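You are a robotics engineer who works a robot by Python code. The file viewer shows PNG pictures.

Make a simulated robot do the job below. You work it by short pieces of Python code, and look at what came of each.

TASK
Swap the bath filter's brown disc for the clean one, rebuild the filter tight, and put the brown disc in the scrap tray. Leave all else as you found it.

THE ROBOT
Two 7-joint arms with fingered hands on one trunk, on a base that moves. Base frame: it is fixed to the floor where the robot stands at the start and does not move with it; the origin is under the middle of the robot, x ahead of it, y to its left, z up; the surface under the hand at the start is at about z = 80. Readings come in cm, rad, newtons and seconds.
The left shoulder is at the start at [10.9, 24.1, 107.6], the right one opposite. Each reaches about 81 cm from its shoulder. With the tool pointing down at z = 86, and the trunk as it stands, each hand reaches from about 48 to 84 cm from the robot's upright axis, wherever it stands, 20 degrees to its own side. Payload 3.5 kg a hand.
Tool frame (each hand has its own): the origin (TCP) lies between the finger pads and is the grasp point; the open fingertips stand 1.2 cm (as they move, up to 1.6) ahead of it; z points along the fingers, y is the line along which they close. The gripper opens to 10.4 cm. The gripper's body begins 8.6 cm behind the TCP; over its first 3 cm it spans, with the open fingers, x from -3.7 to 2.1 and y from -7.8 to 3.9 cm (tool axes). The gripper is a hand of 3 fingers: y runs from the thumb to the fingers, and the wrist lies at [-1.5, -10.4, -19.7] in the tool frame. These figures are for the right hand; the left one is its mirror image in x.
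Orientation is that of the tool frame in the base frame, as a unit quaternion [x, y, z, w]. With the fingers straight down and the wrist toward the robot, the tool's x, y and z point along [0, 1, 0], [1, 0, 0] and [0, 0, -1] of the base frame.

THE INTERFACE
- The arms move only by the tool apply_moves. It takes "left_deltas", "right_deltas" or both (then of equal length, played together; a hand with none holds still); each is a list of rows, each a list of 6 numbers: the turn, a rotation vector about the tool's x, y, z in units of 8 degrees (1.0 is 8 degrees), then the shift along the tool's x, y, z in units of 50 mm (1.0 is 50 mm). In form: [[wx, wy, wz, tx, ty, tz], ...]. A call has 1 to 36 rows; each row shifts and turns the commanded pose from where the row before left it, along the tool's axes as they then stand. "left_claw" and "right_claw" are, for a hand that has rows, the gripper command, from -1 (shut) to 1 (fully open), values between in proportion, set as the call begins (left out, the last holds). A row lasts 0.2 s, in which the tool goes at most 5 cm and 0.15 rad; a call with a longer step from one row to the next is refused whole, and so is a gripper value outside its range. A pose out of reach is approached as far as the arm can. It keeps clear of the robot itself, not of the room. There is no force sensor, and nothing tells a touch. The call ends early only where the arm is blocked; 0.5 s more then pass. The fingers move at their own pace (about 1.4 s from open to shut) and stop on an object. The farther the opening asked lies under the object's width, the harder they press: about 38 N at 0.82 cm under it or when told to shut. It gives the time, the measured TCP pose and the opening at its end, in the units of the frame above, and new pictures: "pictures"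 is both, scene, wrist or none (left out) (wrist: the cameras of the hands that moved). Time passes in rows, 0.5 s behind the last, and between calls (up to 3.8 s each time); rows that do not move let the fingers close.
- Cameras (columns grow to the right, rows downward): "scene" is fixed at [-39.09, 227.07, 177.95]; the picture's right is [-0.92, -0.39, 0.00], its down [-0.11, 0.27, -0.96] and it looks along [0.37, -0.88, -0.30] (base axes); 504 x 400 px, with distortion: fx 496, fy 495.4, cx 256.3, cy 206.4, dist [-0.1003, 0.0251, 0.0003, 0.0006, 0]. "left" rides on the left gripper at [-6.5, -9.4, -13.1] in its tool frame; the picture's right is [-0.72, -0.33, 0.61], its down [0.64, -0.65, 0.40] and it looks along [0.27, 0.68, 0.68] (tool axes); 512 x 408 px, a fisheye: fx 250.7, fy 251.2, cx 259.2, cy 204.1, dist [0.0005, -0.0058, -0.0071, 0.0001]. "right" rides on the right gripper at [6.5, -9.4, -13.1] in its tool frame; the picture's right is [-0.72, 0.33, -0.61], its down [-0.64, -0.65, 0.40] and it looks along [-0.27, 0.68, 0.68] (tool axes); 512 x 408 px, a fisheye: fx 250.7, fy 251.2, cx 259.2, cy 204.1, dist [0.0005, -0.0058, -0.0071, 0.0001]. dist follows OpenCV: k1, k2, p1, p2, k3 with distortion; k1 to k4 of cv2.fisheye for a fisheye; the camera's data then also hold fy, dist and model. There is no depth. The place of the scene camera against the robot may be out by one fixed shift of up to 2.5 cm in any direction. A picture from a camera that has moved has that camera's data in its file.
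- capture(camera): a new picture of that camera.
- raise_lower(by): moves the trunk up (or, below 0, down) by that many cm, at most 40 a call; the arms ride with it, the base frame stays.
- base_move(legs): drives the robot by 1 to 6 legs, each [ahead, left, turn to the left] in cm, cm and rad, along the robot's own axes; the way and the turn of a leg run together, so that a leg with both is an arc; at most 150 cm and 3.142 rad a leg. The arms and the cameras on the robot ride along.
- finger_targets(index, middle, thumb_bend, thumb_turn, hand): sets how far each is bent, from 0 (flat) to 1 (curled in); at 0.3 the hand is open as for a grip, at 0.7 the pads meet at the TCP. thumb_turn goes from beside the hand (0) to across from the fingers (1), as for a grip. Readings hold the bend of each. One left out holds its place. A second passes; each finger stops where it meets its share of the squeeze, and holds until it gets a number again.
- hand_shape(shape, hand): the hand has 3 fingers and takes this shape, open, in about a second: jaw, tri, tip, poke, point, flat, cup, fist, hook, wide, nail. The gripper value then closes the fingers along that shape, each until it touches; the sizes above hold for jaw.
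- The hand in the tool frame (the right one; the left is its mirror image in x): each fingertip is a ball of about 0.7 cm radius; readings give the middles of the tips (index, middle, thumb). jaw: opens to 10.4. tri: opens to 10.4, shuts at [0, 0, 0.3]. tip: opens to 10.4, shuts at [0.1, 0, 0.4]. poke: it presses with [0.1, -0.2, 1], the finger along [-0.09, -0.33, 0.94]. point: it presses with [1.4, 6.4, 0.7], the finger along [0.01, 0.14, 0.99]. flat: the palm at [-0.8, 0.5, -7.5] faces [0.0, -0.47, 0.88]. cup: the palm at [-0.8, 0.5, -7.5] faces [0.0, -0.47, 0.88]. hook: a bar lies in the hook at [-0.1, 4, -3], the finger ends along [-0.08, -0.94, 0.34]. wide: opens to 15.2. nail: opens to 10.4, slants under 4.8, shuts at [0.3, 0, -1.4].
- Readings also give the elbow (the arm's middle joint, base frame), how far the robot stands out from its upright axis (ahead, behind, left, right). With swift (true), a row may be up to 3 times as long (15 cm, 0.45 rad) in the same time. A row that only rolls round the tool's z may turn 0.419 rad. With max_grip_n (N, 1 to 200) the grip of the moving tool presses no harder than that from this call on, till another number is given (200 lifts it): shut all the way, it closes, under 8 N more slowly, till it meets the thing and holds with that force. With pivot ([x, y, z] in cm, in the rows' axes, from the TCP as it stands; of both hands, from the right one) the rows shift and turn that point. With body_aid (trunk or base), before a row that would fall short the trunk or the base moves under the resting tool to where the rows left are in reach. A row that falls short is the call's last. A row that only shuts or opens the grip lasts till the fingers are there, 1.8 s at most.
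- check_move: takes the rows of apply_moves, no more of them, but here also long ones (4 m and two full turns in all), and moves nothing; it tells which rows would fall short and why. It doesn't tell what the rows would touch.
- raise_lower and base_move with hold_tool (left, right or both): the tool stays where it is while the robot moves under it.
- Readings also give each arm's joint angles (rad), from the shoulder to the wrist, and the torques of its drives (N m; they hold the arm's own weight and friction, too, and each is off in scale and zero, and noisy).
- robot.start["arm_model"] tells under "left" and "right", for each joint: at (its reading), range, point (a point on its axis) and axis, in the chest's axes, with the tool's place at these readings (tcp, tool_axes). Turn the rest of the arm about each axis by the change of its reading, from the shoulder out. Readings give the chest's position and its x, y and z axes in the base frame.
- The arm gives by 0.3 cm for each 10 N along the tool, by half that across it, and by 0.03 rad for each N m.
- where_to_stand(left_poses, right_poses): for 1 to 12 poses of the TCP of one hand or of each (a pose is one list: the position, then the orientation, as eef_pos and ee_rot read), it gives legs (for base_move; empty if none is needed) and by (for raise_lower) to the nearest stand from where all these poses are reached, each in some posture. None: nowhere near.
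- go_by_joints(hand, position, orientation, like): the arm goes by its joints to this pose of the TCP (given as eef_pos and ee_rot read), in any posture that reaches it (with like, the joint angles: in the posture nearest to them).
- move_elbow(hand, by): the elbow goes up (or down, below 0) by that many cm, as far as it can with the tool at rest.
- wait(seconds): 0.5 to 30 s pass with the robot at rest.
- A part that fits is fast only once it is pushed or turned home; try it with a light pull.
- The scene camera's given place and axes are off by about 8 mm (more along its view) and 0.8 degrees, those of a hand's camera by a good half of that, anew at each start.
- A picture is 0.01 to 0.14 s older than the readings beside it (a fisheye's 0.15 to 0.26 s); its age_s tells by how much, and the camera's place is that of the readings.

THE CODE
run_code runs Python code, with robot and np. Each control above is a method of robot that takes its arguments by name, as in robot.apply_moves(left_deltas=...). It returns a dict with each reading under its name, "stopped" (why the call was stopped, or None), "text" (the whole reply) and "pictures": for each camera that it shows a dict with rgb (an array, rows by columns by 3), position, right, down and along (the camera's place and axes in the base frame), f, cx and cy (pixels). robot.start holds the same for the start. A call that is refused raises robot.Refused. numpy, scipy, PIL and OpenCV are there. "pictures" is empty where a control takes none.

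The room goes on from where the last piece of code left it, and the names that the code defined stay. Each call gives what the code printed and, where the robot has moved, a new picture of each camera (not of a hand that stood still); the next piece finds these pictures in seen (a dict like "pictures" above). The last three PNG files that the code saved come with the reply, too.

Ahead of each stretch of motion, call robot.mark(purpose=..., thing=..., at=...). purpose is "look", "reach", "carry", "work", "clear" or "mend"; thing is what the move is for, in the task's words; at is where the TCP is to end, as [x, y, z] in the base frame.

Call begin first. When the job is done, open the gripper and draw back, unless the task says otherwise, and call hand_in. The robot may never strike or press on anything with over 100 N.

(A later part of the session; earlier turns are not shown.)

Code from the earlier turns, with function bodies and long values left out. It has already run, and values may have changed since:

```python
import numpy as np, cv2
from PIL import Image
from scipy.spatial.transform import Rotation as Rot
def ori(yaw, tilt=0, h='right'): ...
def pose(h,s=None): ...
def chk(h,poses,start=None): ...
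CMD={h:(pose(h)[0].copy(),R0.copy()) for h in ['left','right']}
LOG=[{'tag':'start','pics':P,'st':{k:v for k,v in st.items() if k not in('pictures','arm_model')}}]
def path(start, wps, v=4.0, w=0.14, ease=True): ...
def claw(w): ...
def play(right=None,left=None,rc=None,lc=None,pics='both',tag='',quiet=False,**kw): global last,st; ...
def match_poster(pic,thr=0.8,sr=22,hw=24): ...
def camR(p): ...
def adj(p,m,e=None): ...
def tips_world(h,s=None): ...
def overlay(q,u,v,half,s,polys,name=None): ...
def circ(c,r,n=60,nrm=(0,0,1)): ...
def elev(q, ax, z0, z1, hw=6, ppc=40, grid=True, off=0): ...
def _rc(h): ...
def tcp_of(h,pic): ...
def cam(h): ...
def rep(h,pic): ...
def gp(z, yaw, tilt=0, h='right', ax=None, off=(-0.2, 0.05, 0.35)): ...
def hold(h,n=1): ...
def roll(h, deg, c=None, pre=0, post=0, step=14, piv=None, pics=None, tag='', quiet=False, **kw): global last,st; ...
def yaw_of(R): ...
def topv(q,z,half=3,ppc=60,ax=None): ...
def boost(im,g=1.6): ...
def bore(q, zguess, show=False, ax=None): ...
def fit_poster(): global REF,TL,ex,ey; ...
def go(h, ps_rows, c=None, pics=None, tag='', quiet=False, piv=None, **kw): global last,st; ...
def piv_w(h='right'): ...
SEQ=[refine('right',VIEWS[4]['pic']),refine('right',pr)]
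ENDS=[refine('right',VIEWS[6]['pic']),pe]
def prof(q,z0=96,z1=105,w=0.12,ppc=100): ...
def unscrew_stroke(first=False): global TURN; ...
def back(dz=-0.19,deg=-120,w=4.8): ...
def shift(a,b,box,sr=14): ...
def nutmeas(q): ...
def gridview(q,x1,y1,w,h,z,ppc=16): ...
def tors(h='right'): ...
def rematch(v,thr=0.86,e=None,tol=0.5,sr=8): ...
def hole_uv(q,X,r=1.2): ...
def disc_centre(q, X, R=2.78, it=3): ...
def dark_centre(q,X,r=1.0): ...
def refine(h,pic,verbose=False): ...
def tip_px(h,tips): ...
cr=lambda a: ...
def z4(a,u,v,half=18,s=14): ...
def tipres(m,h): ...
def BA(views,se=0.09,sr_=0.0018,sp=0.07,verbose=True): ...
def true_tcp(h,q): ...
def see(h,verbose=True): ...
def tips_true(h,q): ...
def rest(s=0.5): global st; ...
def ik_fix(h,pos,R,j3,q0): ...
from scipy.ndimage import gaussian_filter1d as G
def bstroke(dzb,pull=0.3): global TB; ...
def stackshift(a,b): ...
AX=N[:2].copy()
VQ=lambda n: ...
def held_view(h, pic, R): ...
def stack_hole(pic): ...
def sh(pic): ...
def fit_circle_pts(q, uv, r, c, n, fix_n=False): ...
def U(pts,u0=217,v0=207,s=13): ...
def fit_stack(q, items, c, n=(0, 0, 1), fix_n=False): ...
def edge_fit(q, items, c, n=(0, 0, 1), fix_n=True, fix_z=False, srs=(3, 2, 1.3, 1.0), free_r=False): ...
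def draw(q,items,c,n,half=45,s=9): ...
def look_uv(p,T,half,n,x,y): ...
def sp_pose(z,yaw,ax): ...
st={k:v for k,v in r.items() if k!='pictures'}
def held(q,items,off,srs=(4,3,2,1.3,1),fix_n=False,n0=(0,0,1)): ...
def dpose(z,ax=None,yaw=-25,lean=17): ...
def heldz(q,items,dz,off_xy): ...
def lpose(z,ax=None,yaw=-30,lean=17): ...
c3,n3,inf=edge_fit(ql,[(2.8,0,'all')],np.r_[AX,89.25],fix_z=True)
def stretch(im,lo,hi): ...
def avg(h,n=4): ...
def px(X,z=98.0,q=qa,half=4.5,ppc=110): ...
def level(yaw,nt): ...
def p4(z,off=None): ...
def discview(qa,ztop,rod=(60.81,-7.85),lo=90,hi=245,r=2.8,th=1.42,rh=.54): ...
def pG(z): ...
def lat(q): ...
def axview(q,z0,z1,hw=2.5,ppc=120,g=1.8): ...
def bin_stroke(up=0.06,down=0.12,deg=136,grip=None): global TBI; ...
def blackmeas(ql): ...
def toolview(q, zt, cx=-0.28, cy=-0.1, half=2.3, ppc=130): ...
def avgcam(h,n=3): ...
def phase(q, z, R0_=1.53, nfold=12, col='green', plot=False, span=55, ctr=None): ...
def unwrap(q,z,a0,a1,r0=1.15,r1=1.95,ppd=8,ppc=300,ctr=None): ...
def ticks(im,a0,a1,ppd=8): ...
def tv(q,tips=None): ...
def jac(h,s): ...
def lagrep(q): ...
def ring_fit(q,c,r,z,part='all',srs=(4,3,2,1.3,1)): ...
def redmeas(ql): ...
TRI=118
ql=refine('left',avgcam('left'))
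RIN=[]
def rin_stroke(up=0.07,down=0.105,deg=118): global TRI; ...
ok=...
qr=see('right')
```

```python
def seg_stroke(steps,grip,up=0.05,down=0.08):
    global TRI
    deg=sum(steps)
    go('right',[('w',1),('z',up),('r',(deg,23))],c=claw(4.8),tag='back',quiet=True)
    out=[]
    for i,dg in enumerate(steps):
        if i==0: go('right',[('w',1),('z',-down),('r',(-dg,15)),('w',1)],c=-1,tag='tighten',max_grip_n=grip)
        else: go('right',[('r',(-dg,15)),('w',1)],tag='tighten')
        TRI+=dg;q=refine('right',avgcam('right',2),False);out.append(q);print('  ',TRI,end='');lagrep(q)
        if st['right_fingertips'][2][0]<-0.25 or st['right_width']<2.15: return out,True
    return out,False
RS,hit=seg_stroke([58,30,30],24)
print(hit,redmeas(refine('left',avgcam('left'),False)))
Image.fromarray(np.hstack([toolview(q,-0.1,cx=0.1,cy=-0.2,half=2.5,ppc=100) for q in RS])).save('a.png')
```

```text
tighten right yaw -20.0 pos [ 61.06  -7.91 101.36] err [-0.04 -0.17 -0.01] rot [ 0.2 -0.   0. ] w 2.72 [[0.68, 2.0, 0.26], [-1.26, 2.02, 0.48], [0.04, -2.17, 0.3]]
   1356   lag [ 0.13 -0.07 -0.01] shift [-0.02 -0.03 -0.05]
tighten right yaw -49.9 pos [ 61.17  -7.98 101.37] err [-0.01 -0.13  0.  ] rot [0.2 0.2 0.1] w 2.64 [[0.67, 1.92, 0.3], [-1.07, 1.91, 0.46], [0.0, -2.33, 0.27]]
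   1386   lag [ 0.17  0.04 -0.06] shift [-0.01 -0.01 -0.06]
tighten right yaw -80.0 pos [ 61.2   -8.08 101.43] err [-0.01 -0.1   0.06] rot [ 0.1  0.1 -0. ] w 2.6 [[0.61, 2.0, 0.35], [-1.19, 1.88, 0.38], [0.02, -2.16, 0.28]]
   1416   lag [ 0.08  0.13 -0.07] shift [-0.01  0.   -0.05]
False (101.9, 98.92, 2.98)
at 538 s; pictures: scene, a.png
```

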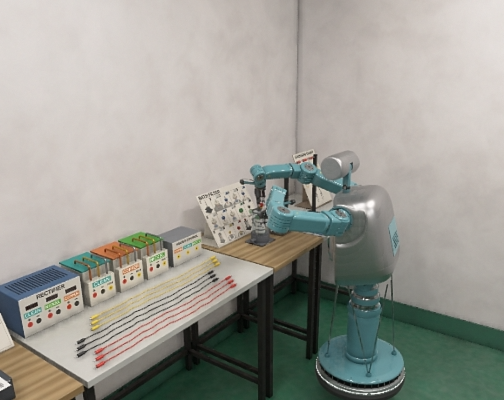

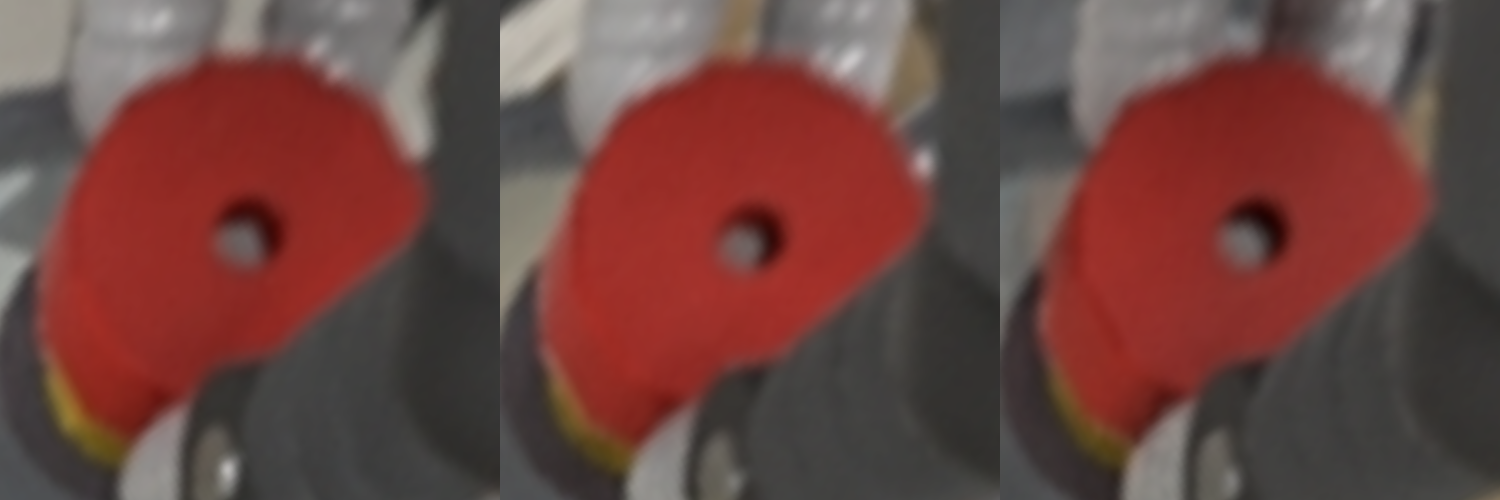

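```python
RS,hit=seg_stroke([38,20,20,20,20],36)
print(hit,redmeas(refine('left',avgcam('left'),False)))
Image.fromarray(np.hstack([toolview(q,-0.1,cx=0.1,cy=-0.2,half=2.5,ppc=75) for q in RS])).save('a.png')
```

```text
tighten right yaw -0.2 pos [ 60.94  -7.83 101.41] err [-0.08 -0.13  0.07] rot [ 0.2 -0.1 -0.2] w 2.4 [[0.71, 1.89, 0.46], [-1.08, 1.89, 0.42], [-0.01, -2.29, 0.31]]
   1454   lag [-0.12  0.    0.62] shift [ 0.19 -0.02 -0.06]
tighten right yaw -20.0 pos [ 61.17  -7.8  101.37] err [ 0.07 -0.06  0.03] rot [0.3 0.  0. ] w 2.38 [[0.35, 1.9, 0.38], [-1.19, 1.84, 0.39], [0.09, -2.22, 0.29]]
   1474   lag [ 0.1   0.11 -0.03] shift [ 0.03  0.07 -0.03]
tighten right yaw -40.0 pos [ 61.3   -7.87 101.27] err [ 0.14 -0.06 -0.07] rot [ 0.  0. -0.] w 2.28 [[0.35, 1.9, 0.38], [-1.19, 1.84, 0.39], [-0.22, -2.25, 0.31]]
   1494   lag [-0.02  0.13 -0.05] shift [ 0.11  0.02 -0.05]
tighten right yaw -60.0 pos [ 61.33  -8.01 101.34] err [ 0.13 -0.12  0.  ] rot [ 0.4 -0.1  0. ] w 2.29 [[0.13, 1.91, 0.29], [-1.19, 1.84, 0.39], [-0.13, -2.31, 0.34]]
   1514   lag [0.19 0.21 0.42] shift [ 0.13  0.07 -0.04]
tighten right yaw -79.9 pos [ 61.4   -8.12 101.41] err [ 0.19 -0.14  0.07] rot [ 0.4 -0.1  0.1] w 2.31 [[0.13, 1.91, 0.29], [-1.12, 1.86, 0.37], [-0.15, -2.33, 0.34]]
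   1534   lag [0.28 0.04 0.24] shift [ 0.15  0.12 -0.03]
False (101.88, 98.9, 2.99)
at 548 s; pictures: scene, a.png
```

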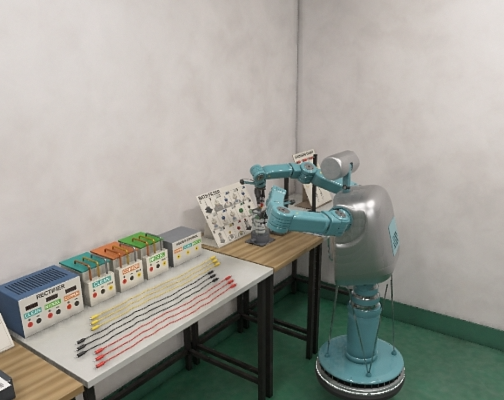

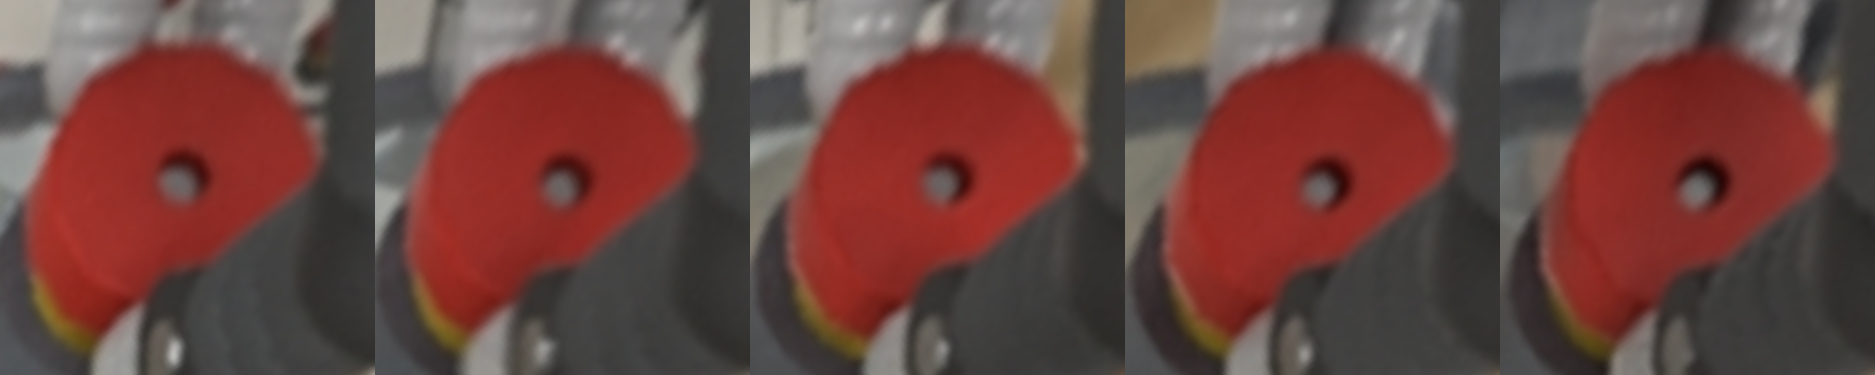

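```python
def seg_stroke(steps,grip,up=0.05,down=0.06):
    global TRI
    deg=sum(steps)
    go('right',[('w',1),('z',up),('r',(deg,23))],c=claw(4.8),tag='back',quiet=True)
    out=[]
    go('right',[('w',1),('z',-down)],c=-1,tag='grip',max_grip_n=grip);q=refine('right',avgcam('right',2),False);out.append(q);lagrep(q)
    for i,dg in enumerate(steps):
        go('right',[('r',(-dg,8)),('w',1)],tag='tighten')
        TRI+=dg;q=refine('right',avgcam('right',2),False);out.append(q);print('  ',TRI,end='');lagrep(q)
        p,R=true_tcp('right',q);lag=np.degrees(Rot.from_matrix(R@CMD['right'][1].T).as_rotvec())[2]
        if st['right_fingertips'][2][0]<-0.3 or st['right_width']<2.1 or lag>1.0: return out,True
    return out,False
RS,hit=seg_stroke([14]*6,32)
print(hit)
Image.fromarray(np.hstack([toolview(q,-0.1,cx=0.1,cy=-0.2,half=2.5,ppc=75) for q in RS[-5:]])).save('a.png')
```

```text
grip right yaw 4.1 pos [ 61.08  -7.76 101.45] err [ 0.08 -0.06  0.12] rot [-0.2 -0.2  0.1] w 2.85 [[0.5, 2.07, 0.35], [-1.07, 2.05, 0.38], [0.04, -2.24, 0.34]]
   lag [-0.11 -0.17 -0.02] shift [-0.06  0.05  0.04]
tighten right yaw -9.7 pos [ 61.06  -7.7  101.37] err [-0.    0.02  0.04] rot [ 0.1 -0.2  0.3] w 2.37 [[0.77, 1.75, 0.3], [-1.02, 2.07, 0.45], [-0.35, -2.3, 0.24]]
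   1548   lag [ 0.07 -0.15  0.38] shift [0.13 0.04 0.  ]
True
at 554 s; pictures: scene, right, a.png
```

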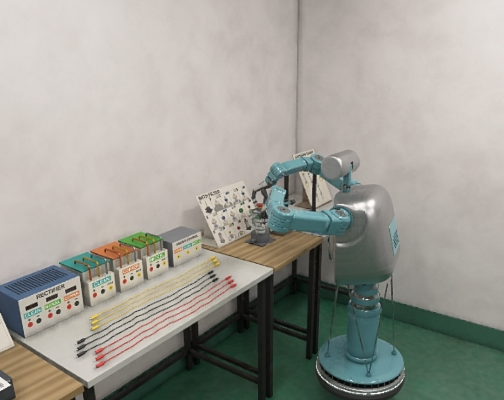

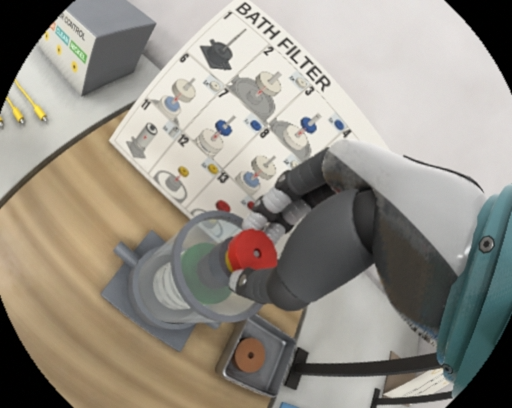

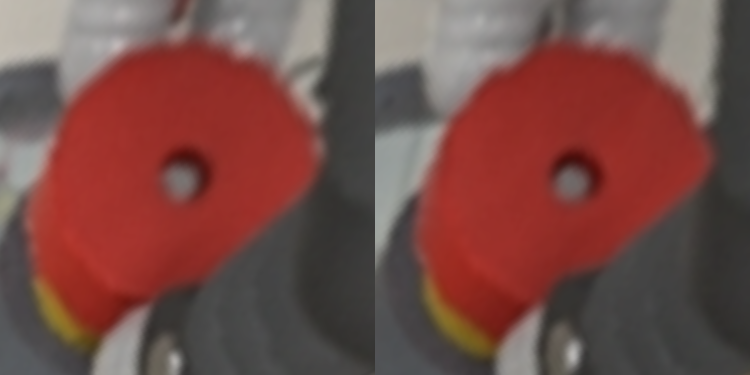

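```python
go('right',[('r',(-8,4)),('w',1)],tag='firm',piv=(-0.3,-1.0,0.35));q=refine('right',avgcam('right'),False);RS.append(q);lagrep(q);print(tors())
def redun(q,a0=70,a1=220):
    im=unwrap(q,100.57,a0,a1,r0=1.35,r1=2.15,ctr=np.array([60.93,-7.95]));return ticks(im,a0,a1)
Image.fromarray(np.vstack([redun(q) for q in RS])).save('a.png')
Image.fromarray(np.hstack([topv(q,101.47,half=2.6,ppc=110) for q in RS])).save('b.png')
```

```text
firm right yaw -17.7 pos [ 61.08  -7.75 101.34] err [0.01 0.12 0.01] rot [0.1 0.1 0.3] w 2.32 [[0.77, 1.75, 0.3], [-1.11, 1.98, 0.37], [-0.23, -2.24, 0.4]]
   lag [ 0.15 -0.02  0.51] shift [ 0.2   0.02 -0.01]
[14.9, 4.6, 2.84, -2.7, -1.13, 1.13, 0.08]
at 555 s; pictures: scene, right, a.png, b.png
```

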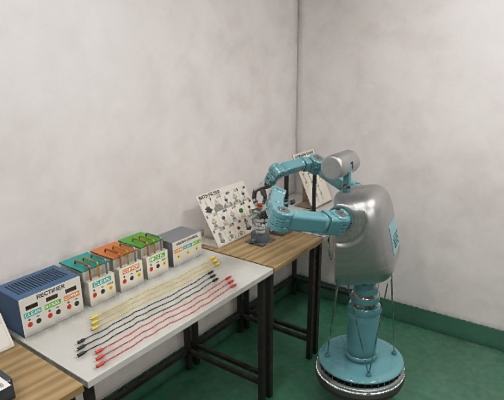

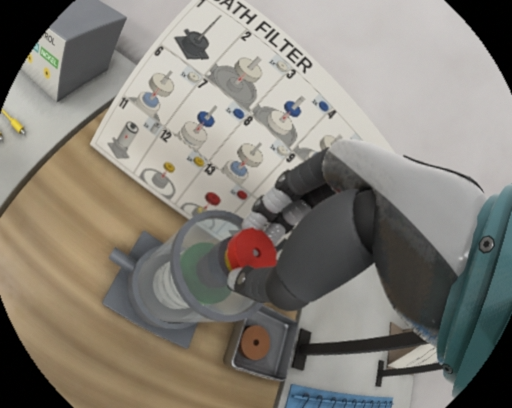

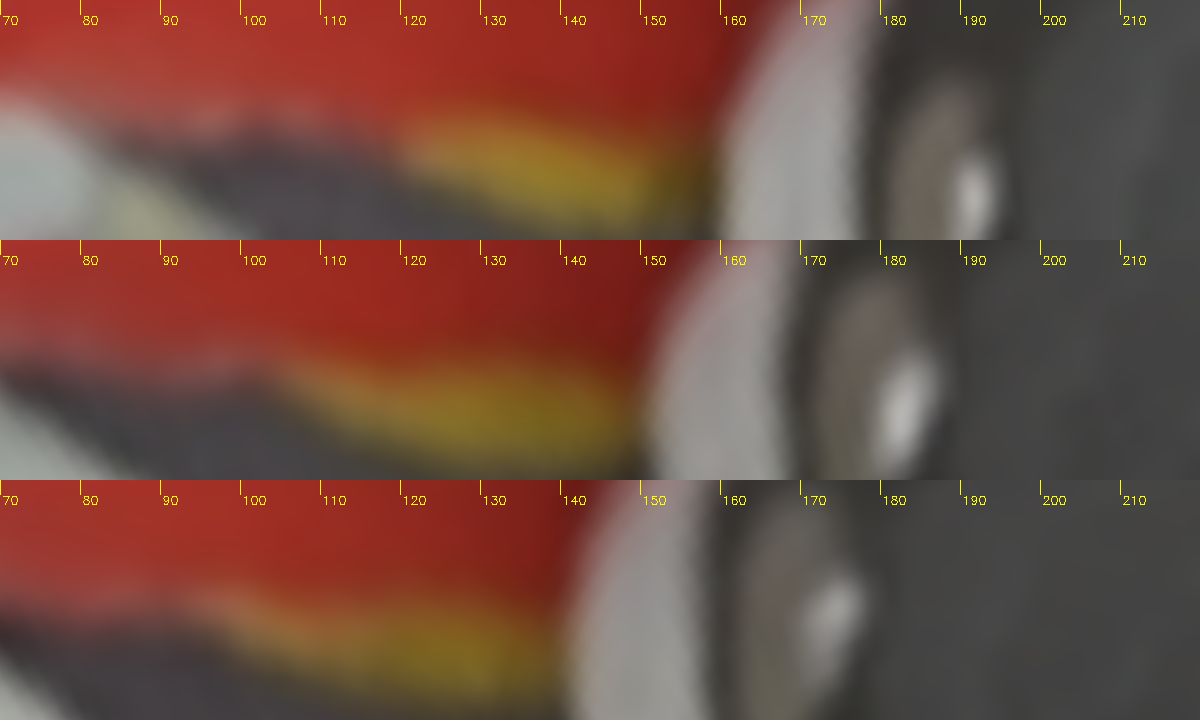

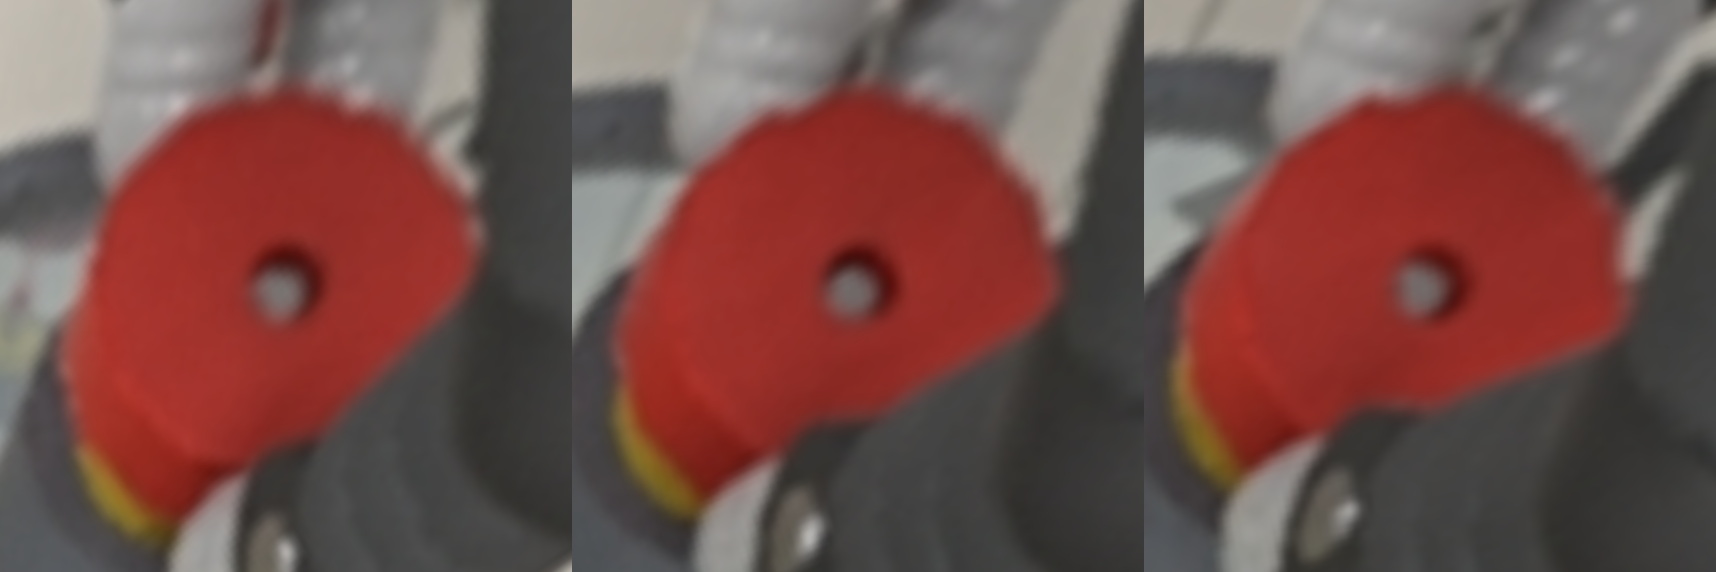

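```python
RS=RS[-1:]
for i in range(4):
    go('right',[('r',(-10,5)),('w',1)],tag='firm');TRI+=10;q=refine('right',avgcam('right'),False);RS.append(q);lagrep(q)
    p,R=true_tcp('right',q);lag=np.degrees(Rot.from_matrix(R@CMD['right'][1].T).as_rotvec())[2]
    if st['right_fingertips'][2][0]<-0.48 or st['right_width']<2.1 or lag>1.2: break
Image.fromarray(np.vstack([redun(q,20,170) for q in RS])).save('a.png')
Image.fromarray(np.hstack([topv(q,101.47,half=2.6,ppc=70) for q in RS])).save('b.png')
```

```text
firm right yaw -27.3 pos [ 61.19  -7.93 101.29] err [ 0.09 -0.04 -0.04] rot [0.4 0.1 0.7] w 2.33 [[0.77, 1.75, 0.3], [-1.11, 1.98, 0.37], [0.01, -2.18, 0.31]]
   lag [0.29 0.11 0.65] shift [ 0.16 -0.09  0.1 ]
firm right yaw -37.4 pos [ 61.24  -7.95 101.3 ] err [ 0.11 -0.02 -0.03] rot [ 0.2 -0.3  0.6] w 2.3 [[0.77, 1.75, 0.3], [-1.11, 1.98, 0.37], [-0.05, -2.23, 0.32]]
   lag [-0.07  0.08  1.1 ] shift [ 0.67 -0.29  0.06]
firm right yaw -47.3 pos [ 61.16  -7.83 101.34] err [0.   0.14 0.01] rot [ 0.1 -0.1  0.7] w 2.29 [[0.83, 1.76, 0.29], [-1.11, 1.98, 0.37], [-0.16, -2.19, 0.33]]
   lag [0.02 0.07 1.94] shift [ 0.26 -0.13 -0.06]
at 557 s; pictures: scene, right, a.png, b.png
```

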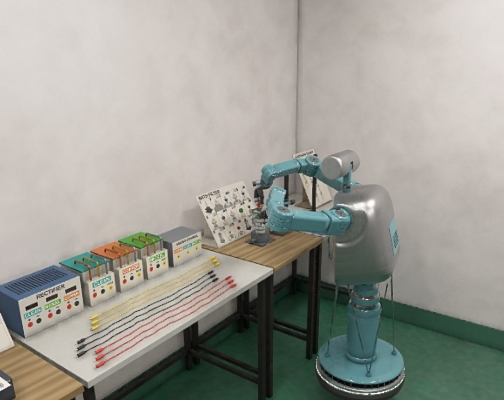

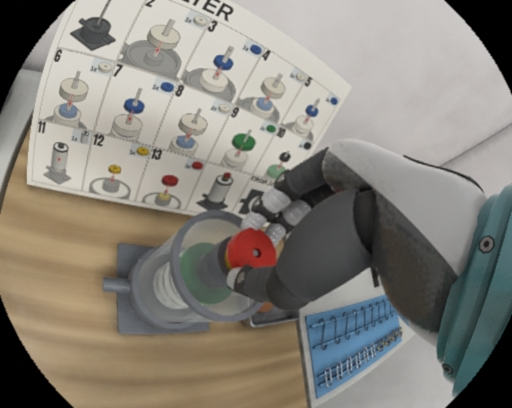

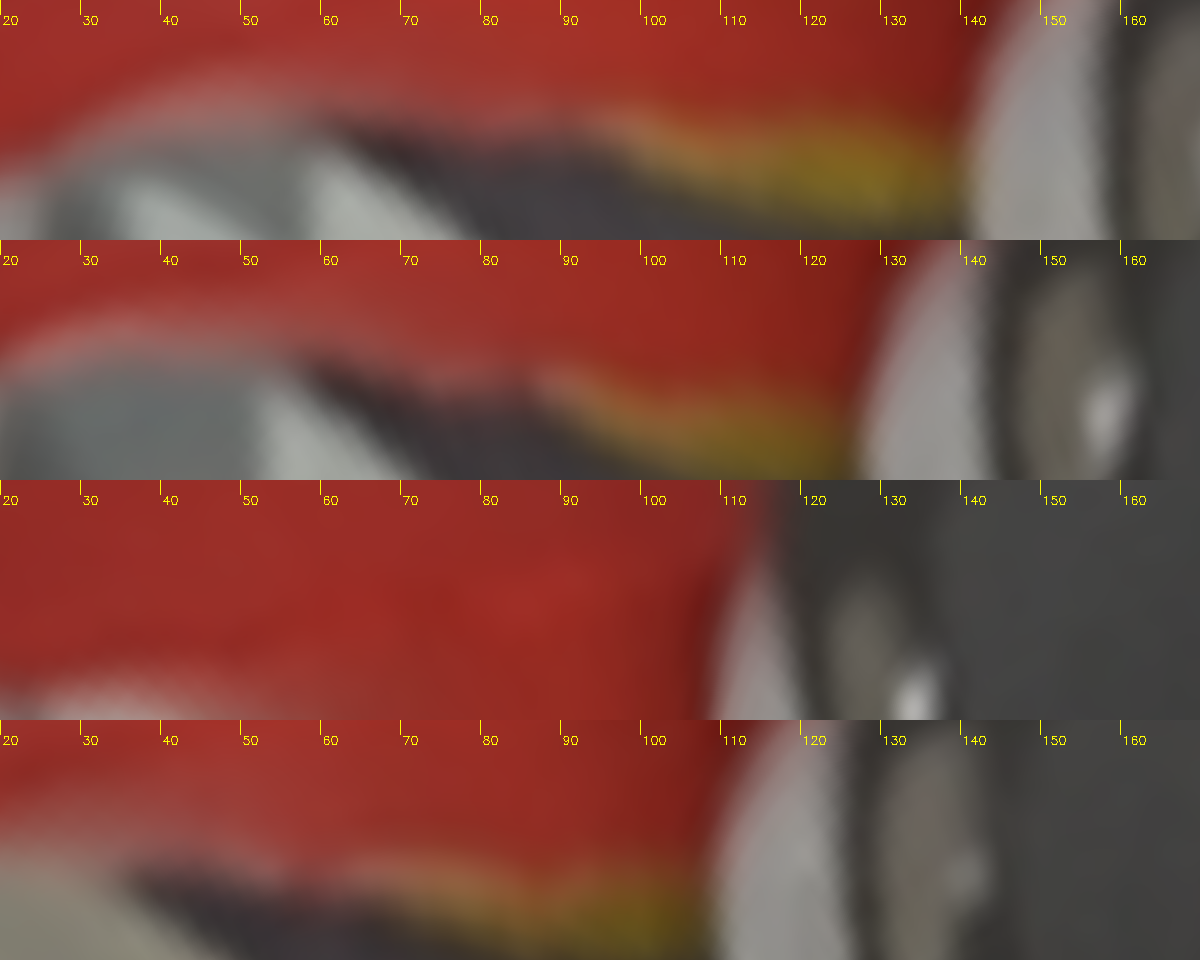

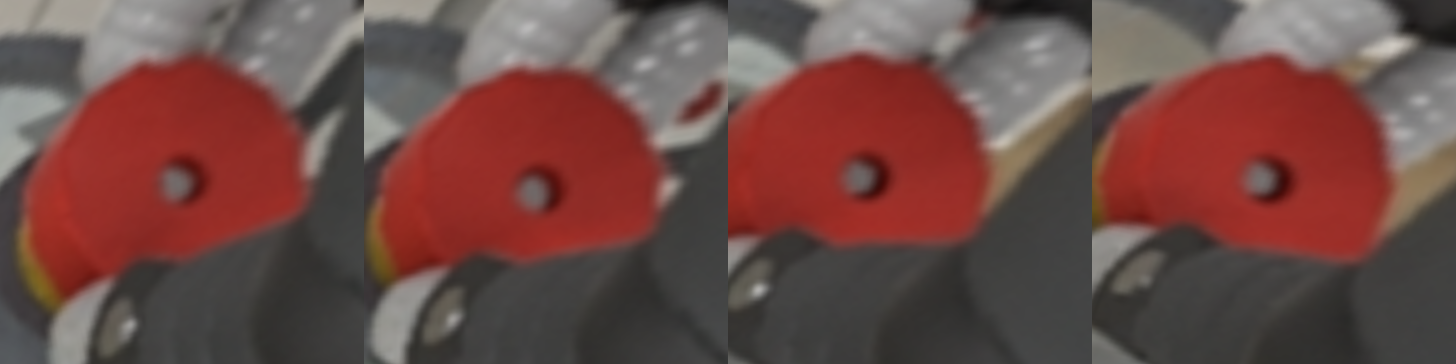

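```python
RS2=RS[-2:]
for i in range(2):
    go('right',[('r',(-9,5)),('w',1)],tag='firm');TRI+=9;q=refine('right',avgcam('right'),False);RS2.append(q);lagrep(q);print(tors())
    rerr=np.degrees(Rot.from_matrix(pose('right')[1]@CMD['right'][1].T).as_rotvec())[2]
    if st['right_fingertips'][2][0]<-0.48 or st['right_width']<2.1 or rerr>1.3: break
def tun(q,a0=-30,a1=130,ppd=7.5,ctr=(0.02,-0.05)):
    im=toolview(q,0.8,cx=ctr[0],cy=ctr[1],half=2.5,ppc=200)
    return im
Image.fromarray(np.hstack([toolview(q,-0.1,cx=0.1,cy=-0.2,half=2.5,ppc=90) for q in RS2])).save('a.png')
Image.fromarray(np.vstack([redun(q,0,150) for q in RS2[1:]])).save('b.png')
```

```text
firm right yaw -55.9 pos [ 61.31  -7.84 101.22] err [ 0.14  0.16 -0.11] rot [ 0.1 -0.1  1.1] w 2.28 [[0.83, 1.76, 0.29], [-1.11, 1.98, 0.37], [-0.05, -2.1, 0.36]]
   lag [ 0.09 -0.09  1.69] shift [ 0.17 -0.09 -0.01]
[15.74, 5.85, 1.9, -2.7, -0.9, 1.37, 0.51]
firm right yaw -65.0 pos [ 61.35  -7.86 101.22] err [ 0.17  0.18 -0.11] rot [ 0.2 -0.2  1. ] w 2.24 [[0.79, 1.67, 0.32], [-1.11, 1.98, 0.37], [-0.1, -2.26, 0.31]]
   lag [0.06 0.08 1.68] shift [ 0.19 -0.11  0.  ]
[16.27, 6.14, 1.91, -2.25, -0.73, 1.47, 0.59]
at 558 s; pictures: scene, right, a.png, b.png
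```

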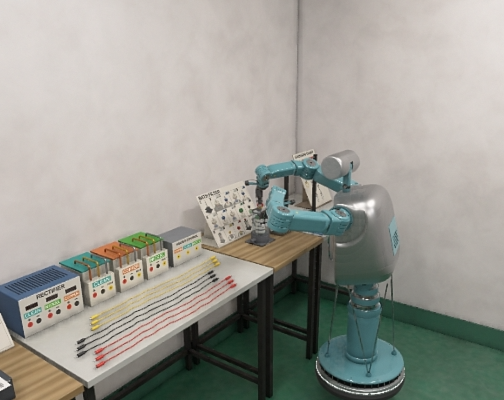

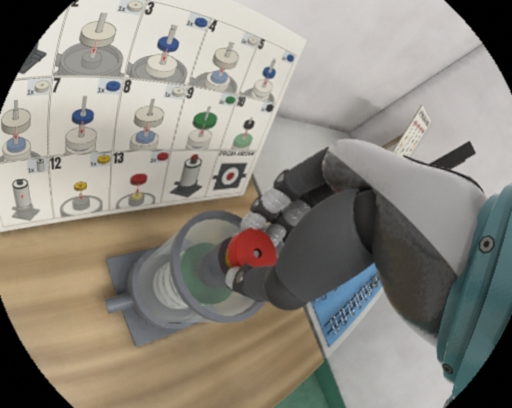

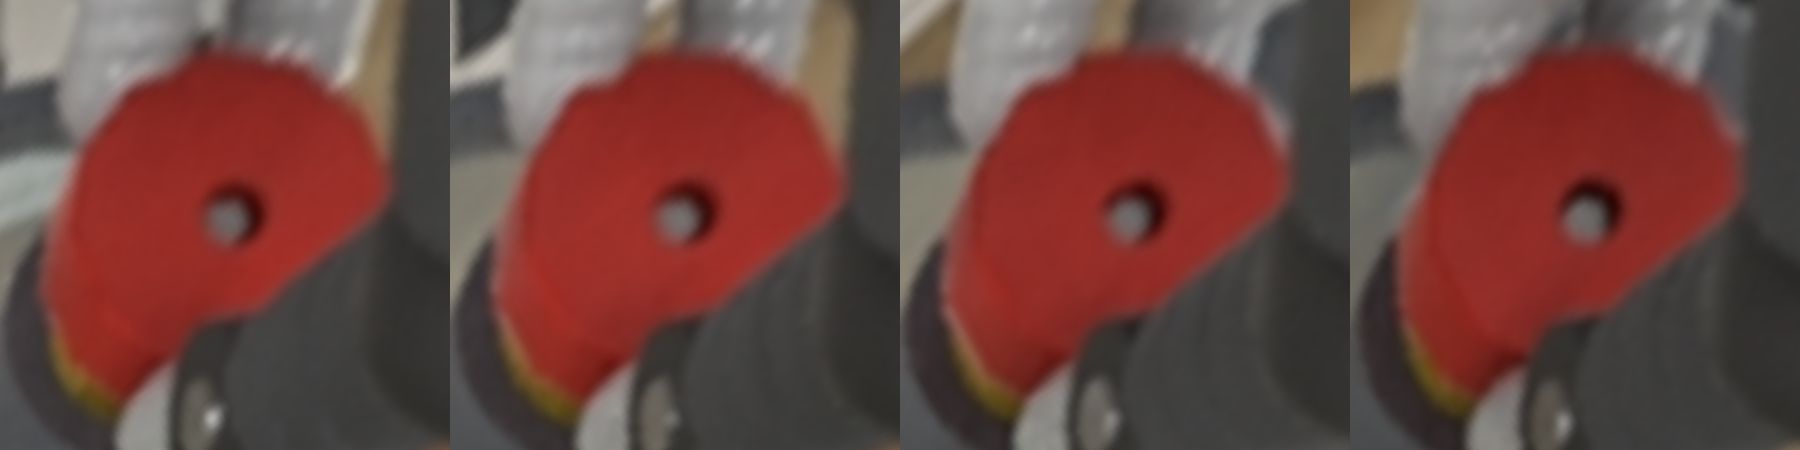

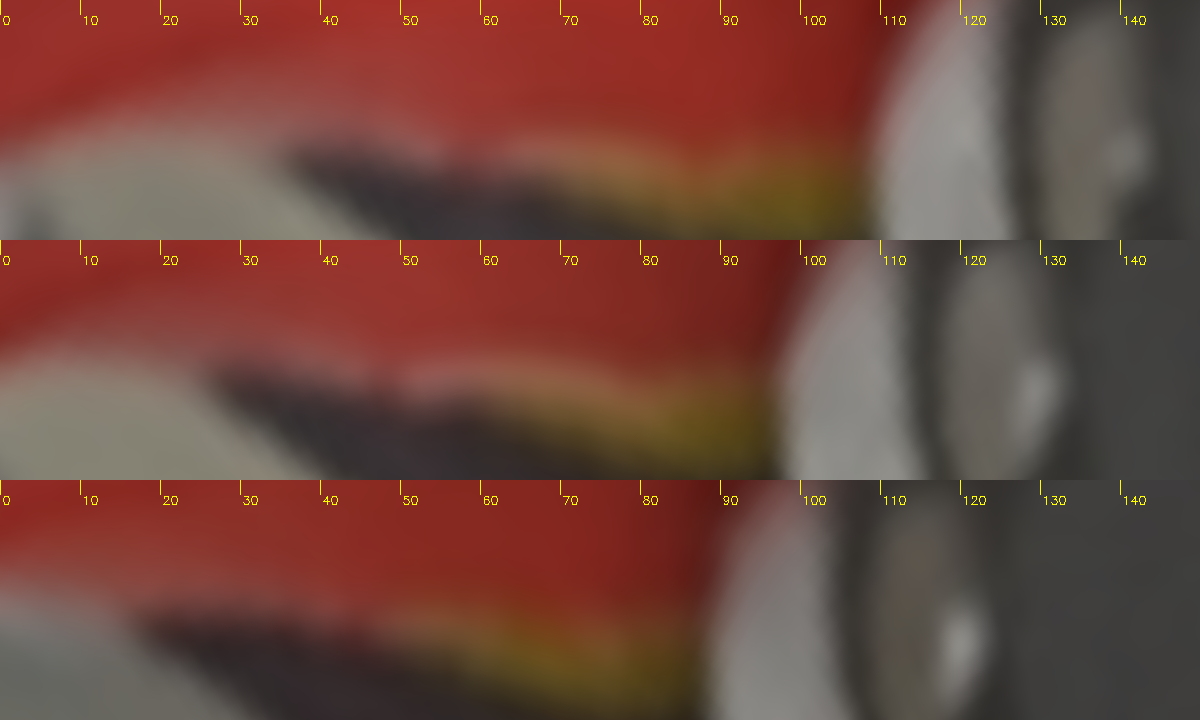

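```python
def holeview(q,half=0.9,ppc=220):
    im=toolview(q,-0.1,cx=0.05,cy=-0.1,half=1.6,ppc=60).astype(float)
    red=im[...,0]-im[...,1];m=(red<45)&(np.hypot(*np.meshgrid(np.arange(192)-96,np.arange(192)-96))<55)
    ys,xs=np.nonzero(m);cx=0.05+1.6-xs.mean()/60;cy=-0.1+1.6-ys.mean()/60
    return toolview(q,-0.1,cx=cx,cy=cy,half=half,ppc=ppc)
olds=[LOG[i]['pics'].get('right') for i in (3,4,5,7)];print([o is not None for o in olds],[LOG[i]['tag'] for i in (3,4,5,7)])
olds=[o for o in olds if o is not None]
Image.fromarray(np.vstack([np.hstack([holeview(q) for q in (olds+olds)[:4]]),np.hstack([holeview(q) for q in RS2])])).save('a.png')
o3=refine('right',olds[0],False);n3=RS2[-1]
Image.fromarray(np.hstack([elev(q,AX,88,104,hw=5.5,ppc=55) for q in (o3,n3)])).save('b.png')
print(o3['position'],n3['position'])
```

```text
[True, False, False, False] ['nut pre', 'first turn', 'stroke 1', 'stroke 2']
Traceback (most recent call last):
  File "code166", line 8, in <module>
    Image.fromarray(np.vstack([np.hstack([holeview(q) for q in (olds+olds)[:4]]),np.hstack([holeview(q) for q in RS2])])).save('a.png')
                    ~~~~~~~~~^^^^^^^^^^^^^^^^^^^^^^^^^^^^^^^^^^^^^^^^^^^^^^^^^^^^^^^^^^^^^^^^^^^^^^^^^^^^^^^^^^^^^^^^^^^
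ValueError: all the input array dimensions except for the concatenation axis must match exactly, but along dimension 1, the array at index 0 has size 792 and the array at index 1 has size 1584
at 558 s; pictures: none, as the robot has not moved
```

```python
print(len(ENDS),len(SEQ) if hasattr(SEQ,'__len__') else SEQ)
row1=[olds[0]]+[e for e in ENDS[:3]]
Image.fromarray(np.vstack([np.hstack([holeview(q) for q in row1]),np.hstack([holeview(q) for q in RS2])])).save('a.png')
o3=refine('right',olds[0],False);n3=RS2[-1]
Image.fromarray(np.hstack([elev(q,AX,88,104,hw=5.5,ppc=55) for q in (o3,n3)])).save('b.png')
print(o3['position'],n3['position'])
if isinstance(SEQ,list) and len(SEQ) and isinstance(SEQ[0],dict) and 'rgb' in SEQ[0]:
    Image.fromarray(np.hstack([toolview(q,-0.1,cx=0.1,cy=-0.2,half=2.5,ppc=70) for q in SEQ[:5]])).save('c.png')
```

```text
13 3
[ 65.18233261   2.36955631 114.27246235] [ 62.89818652   3.1874457  114.20696745]
at 558 s; pictures: a.png, b.png, c.png
```

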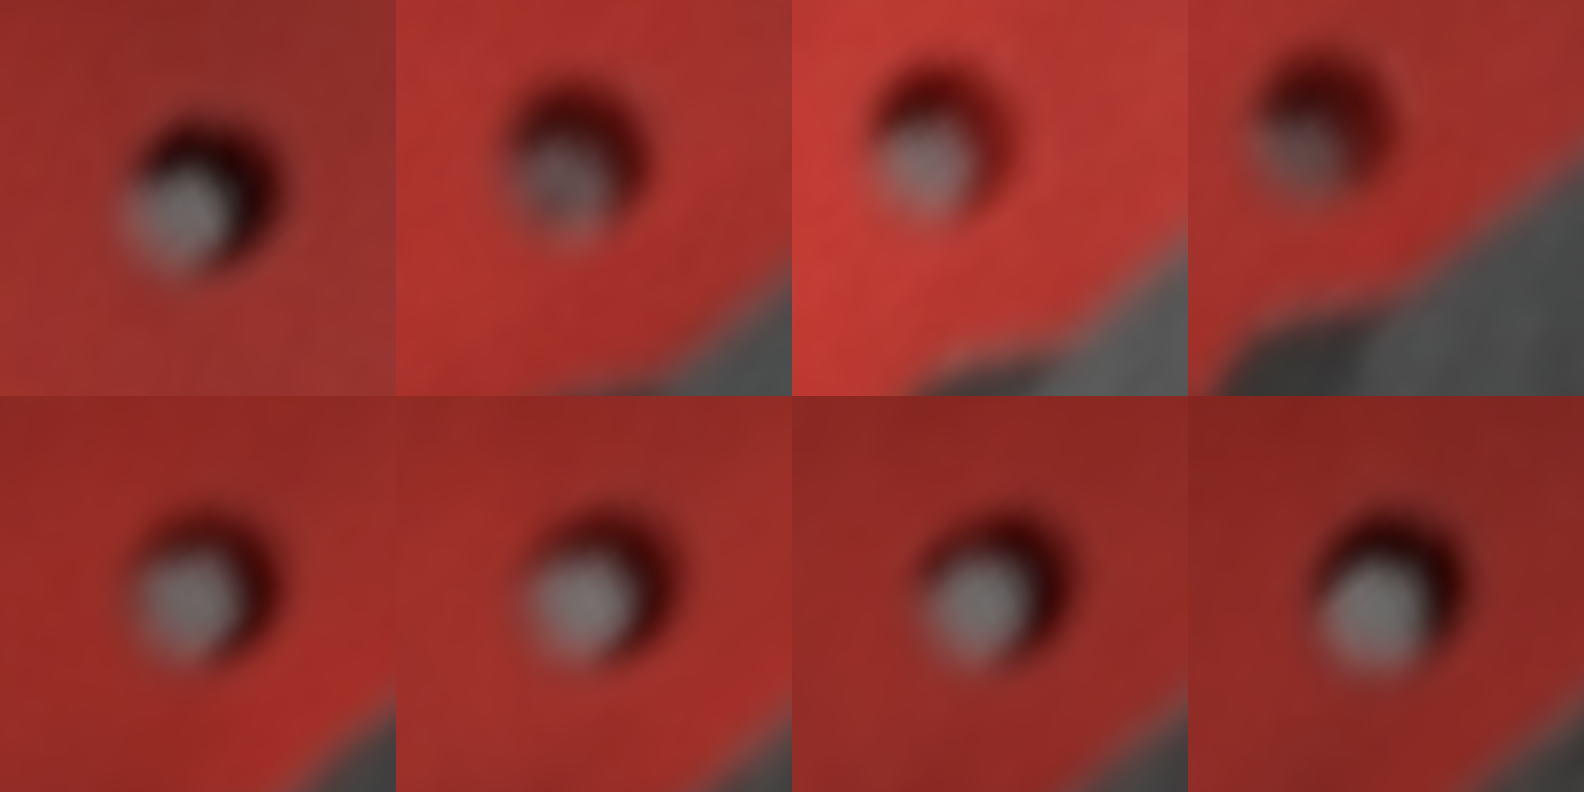

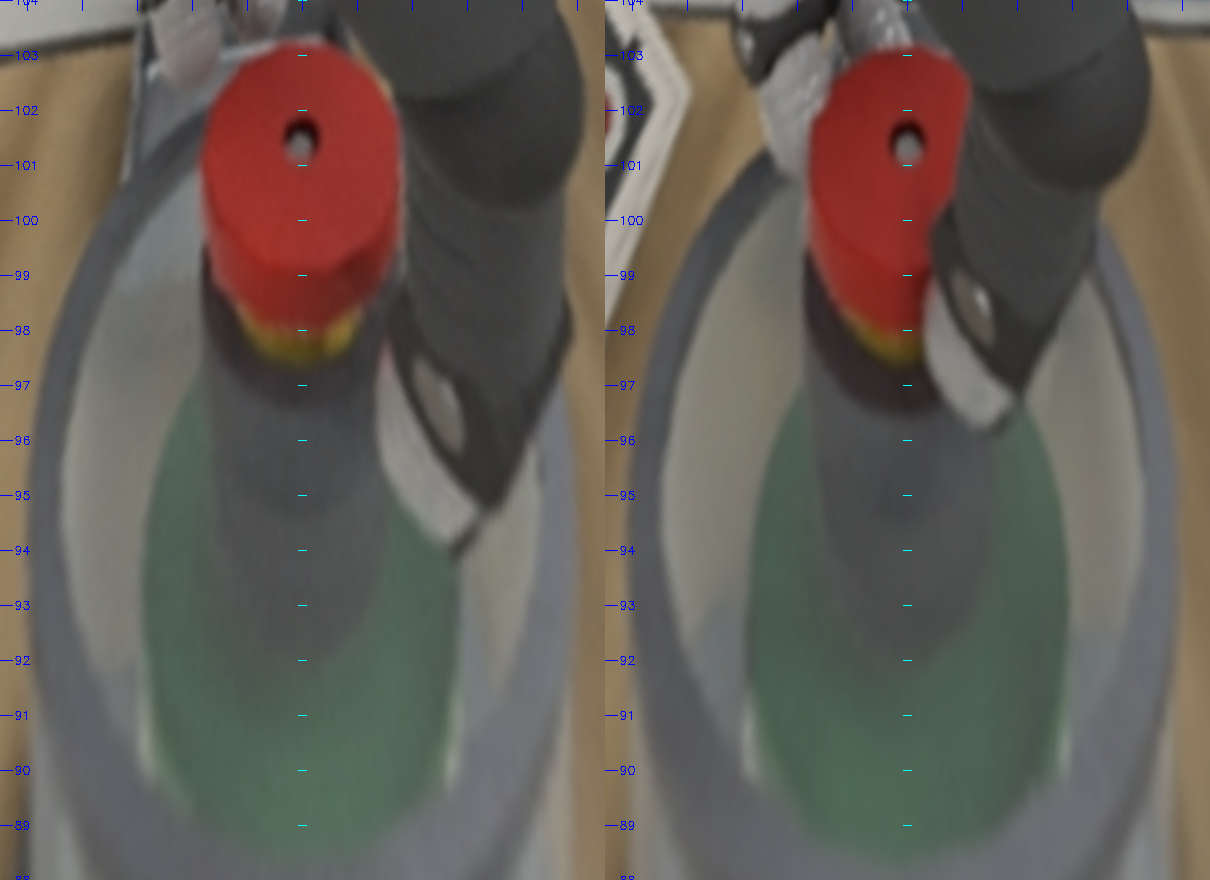

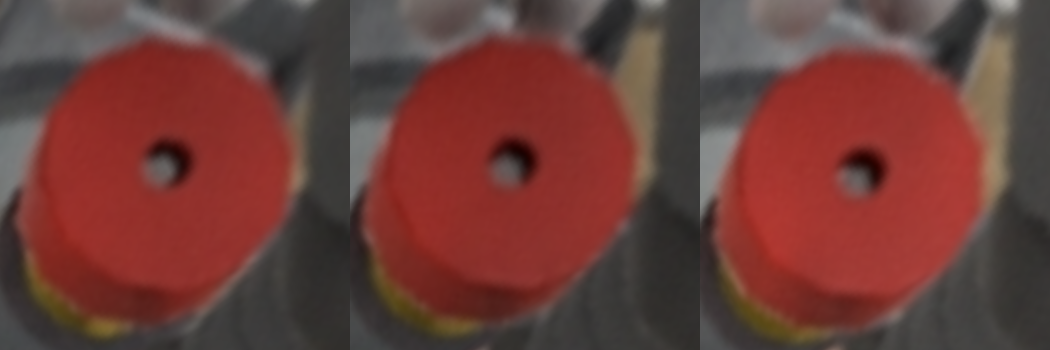

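```python
END=(np.array([50.,-19.,111.]),ori(-35))
robot.mark(purpose='clear',thing='red nut, tight; the filter is rebuilt',at=list(map(float,END[0])))
go('right',[('w',1)],c=claw(6.0),tag='open')
p,R=CMD['right']
wps=[(p+[0,0,4.0],R),(np.array([57,-12,109.]),ori(-55)),END]
print(chk('right',wps,CMD['right'])['text'])
ps=path(CMD['right'],wps,v=3.5,w=.12)
play(right=ps+[ps[-1]]*2,rc=claw(8.5),pics=None,tag='right away')
qr=avg('right');ql=avg('left')
Image.fromarray(np.hstack([elev(qr,AX,78,104,hw=7,ppc=36),elev(ql,AX,78,104,hw=7,ppc=36)])).save('a.png')
Image.fromarray(np.vstack([np.array(Image.fromarray(q['rgb']).resize((1024,816),Image.LANCZOS)) for q in (qr,ql)])).save('b.png')
sc=robot.capture(camera='scene')['pictures']['scene'];s0=robot.start['pictures']['scene']
Image.fromarray(np.vstack([np.array(Image.fromarray(q['rgb'][140:390,0:360]).resize((1080,750),Image.LANCZOS)) for q in (s0,sc)])).save('c.png')
print(redmeas(ql))
```

```text
open right yaw -65.9 pos [ 61.21  -8.2  101.24] err [ 0.03 -0.16 -0.09] rot [ 0.2 -0.1  0.1] w 5.88 [[0.69, 3.75, 0.34], [-1.2, 3.75, 0.36], [0.04, -3.83, 0.23]]
every row is in reach
right fingertips at the last pose, as now bent (base frame): [[53.4, -20.7, 110.6], [52.4, -22.1, 110.6], [46.9, -16.9, 110.7]]
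right away right n 10 pos [ 49.88 -19.05 110.76] err [-0.12 -0.05 -0.24] rot [ 0.2 -0.  -0.2] w 8.45 [[0.62, 4.84, 0.4], [-1.19, 4.98, 0.39], [0.0, -4.98, 0.31]]
(101.92, 98.92, 3.01)
at 562 s; pictures: scene, right, a.png, b.png, c.png
```

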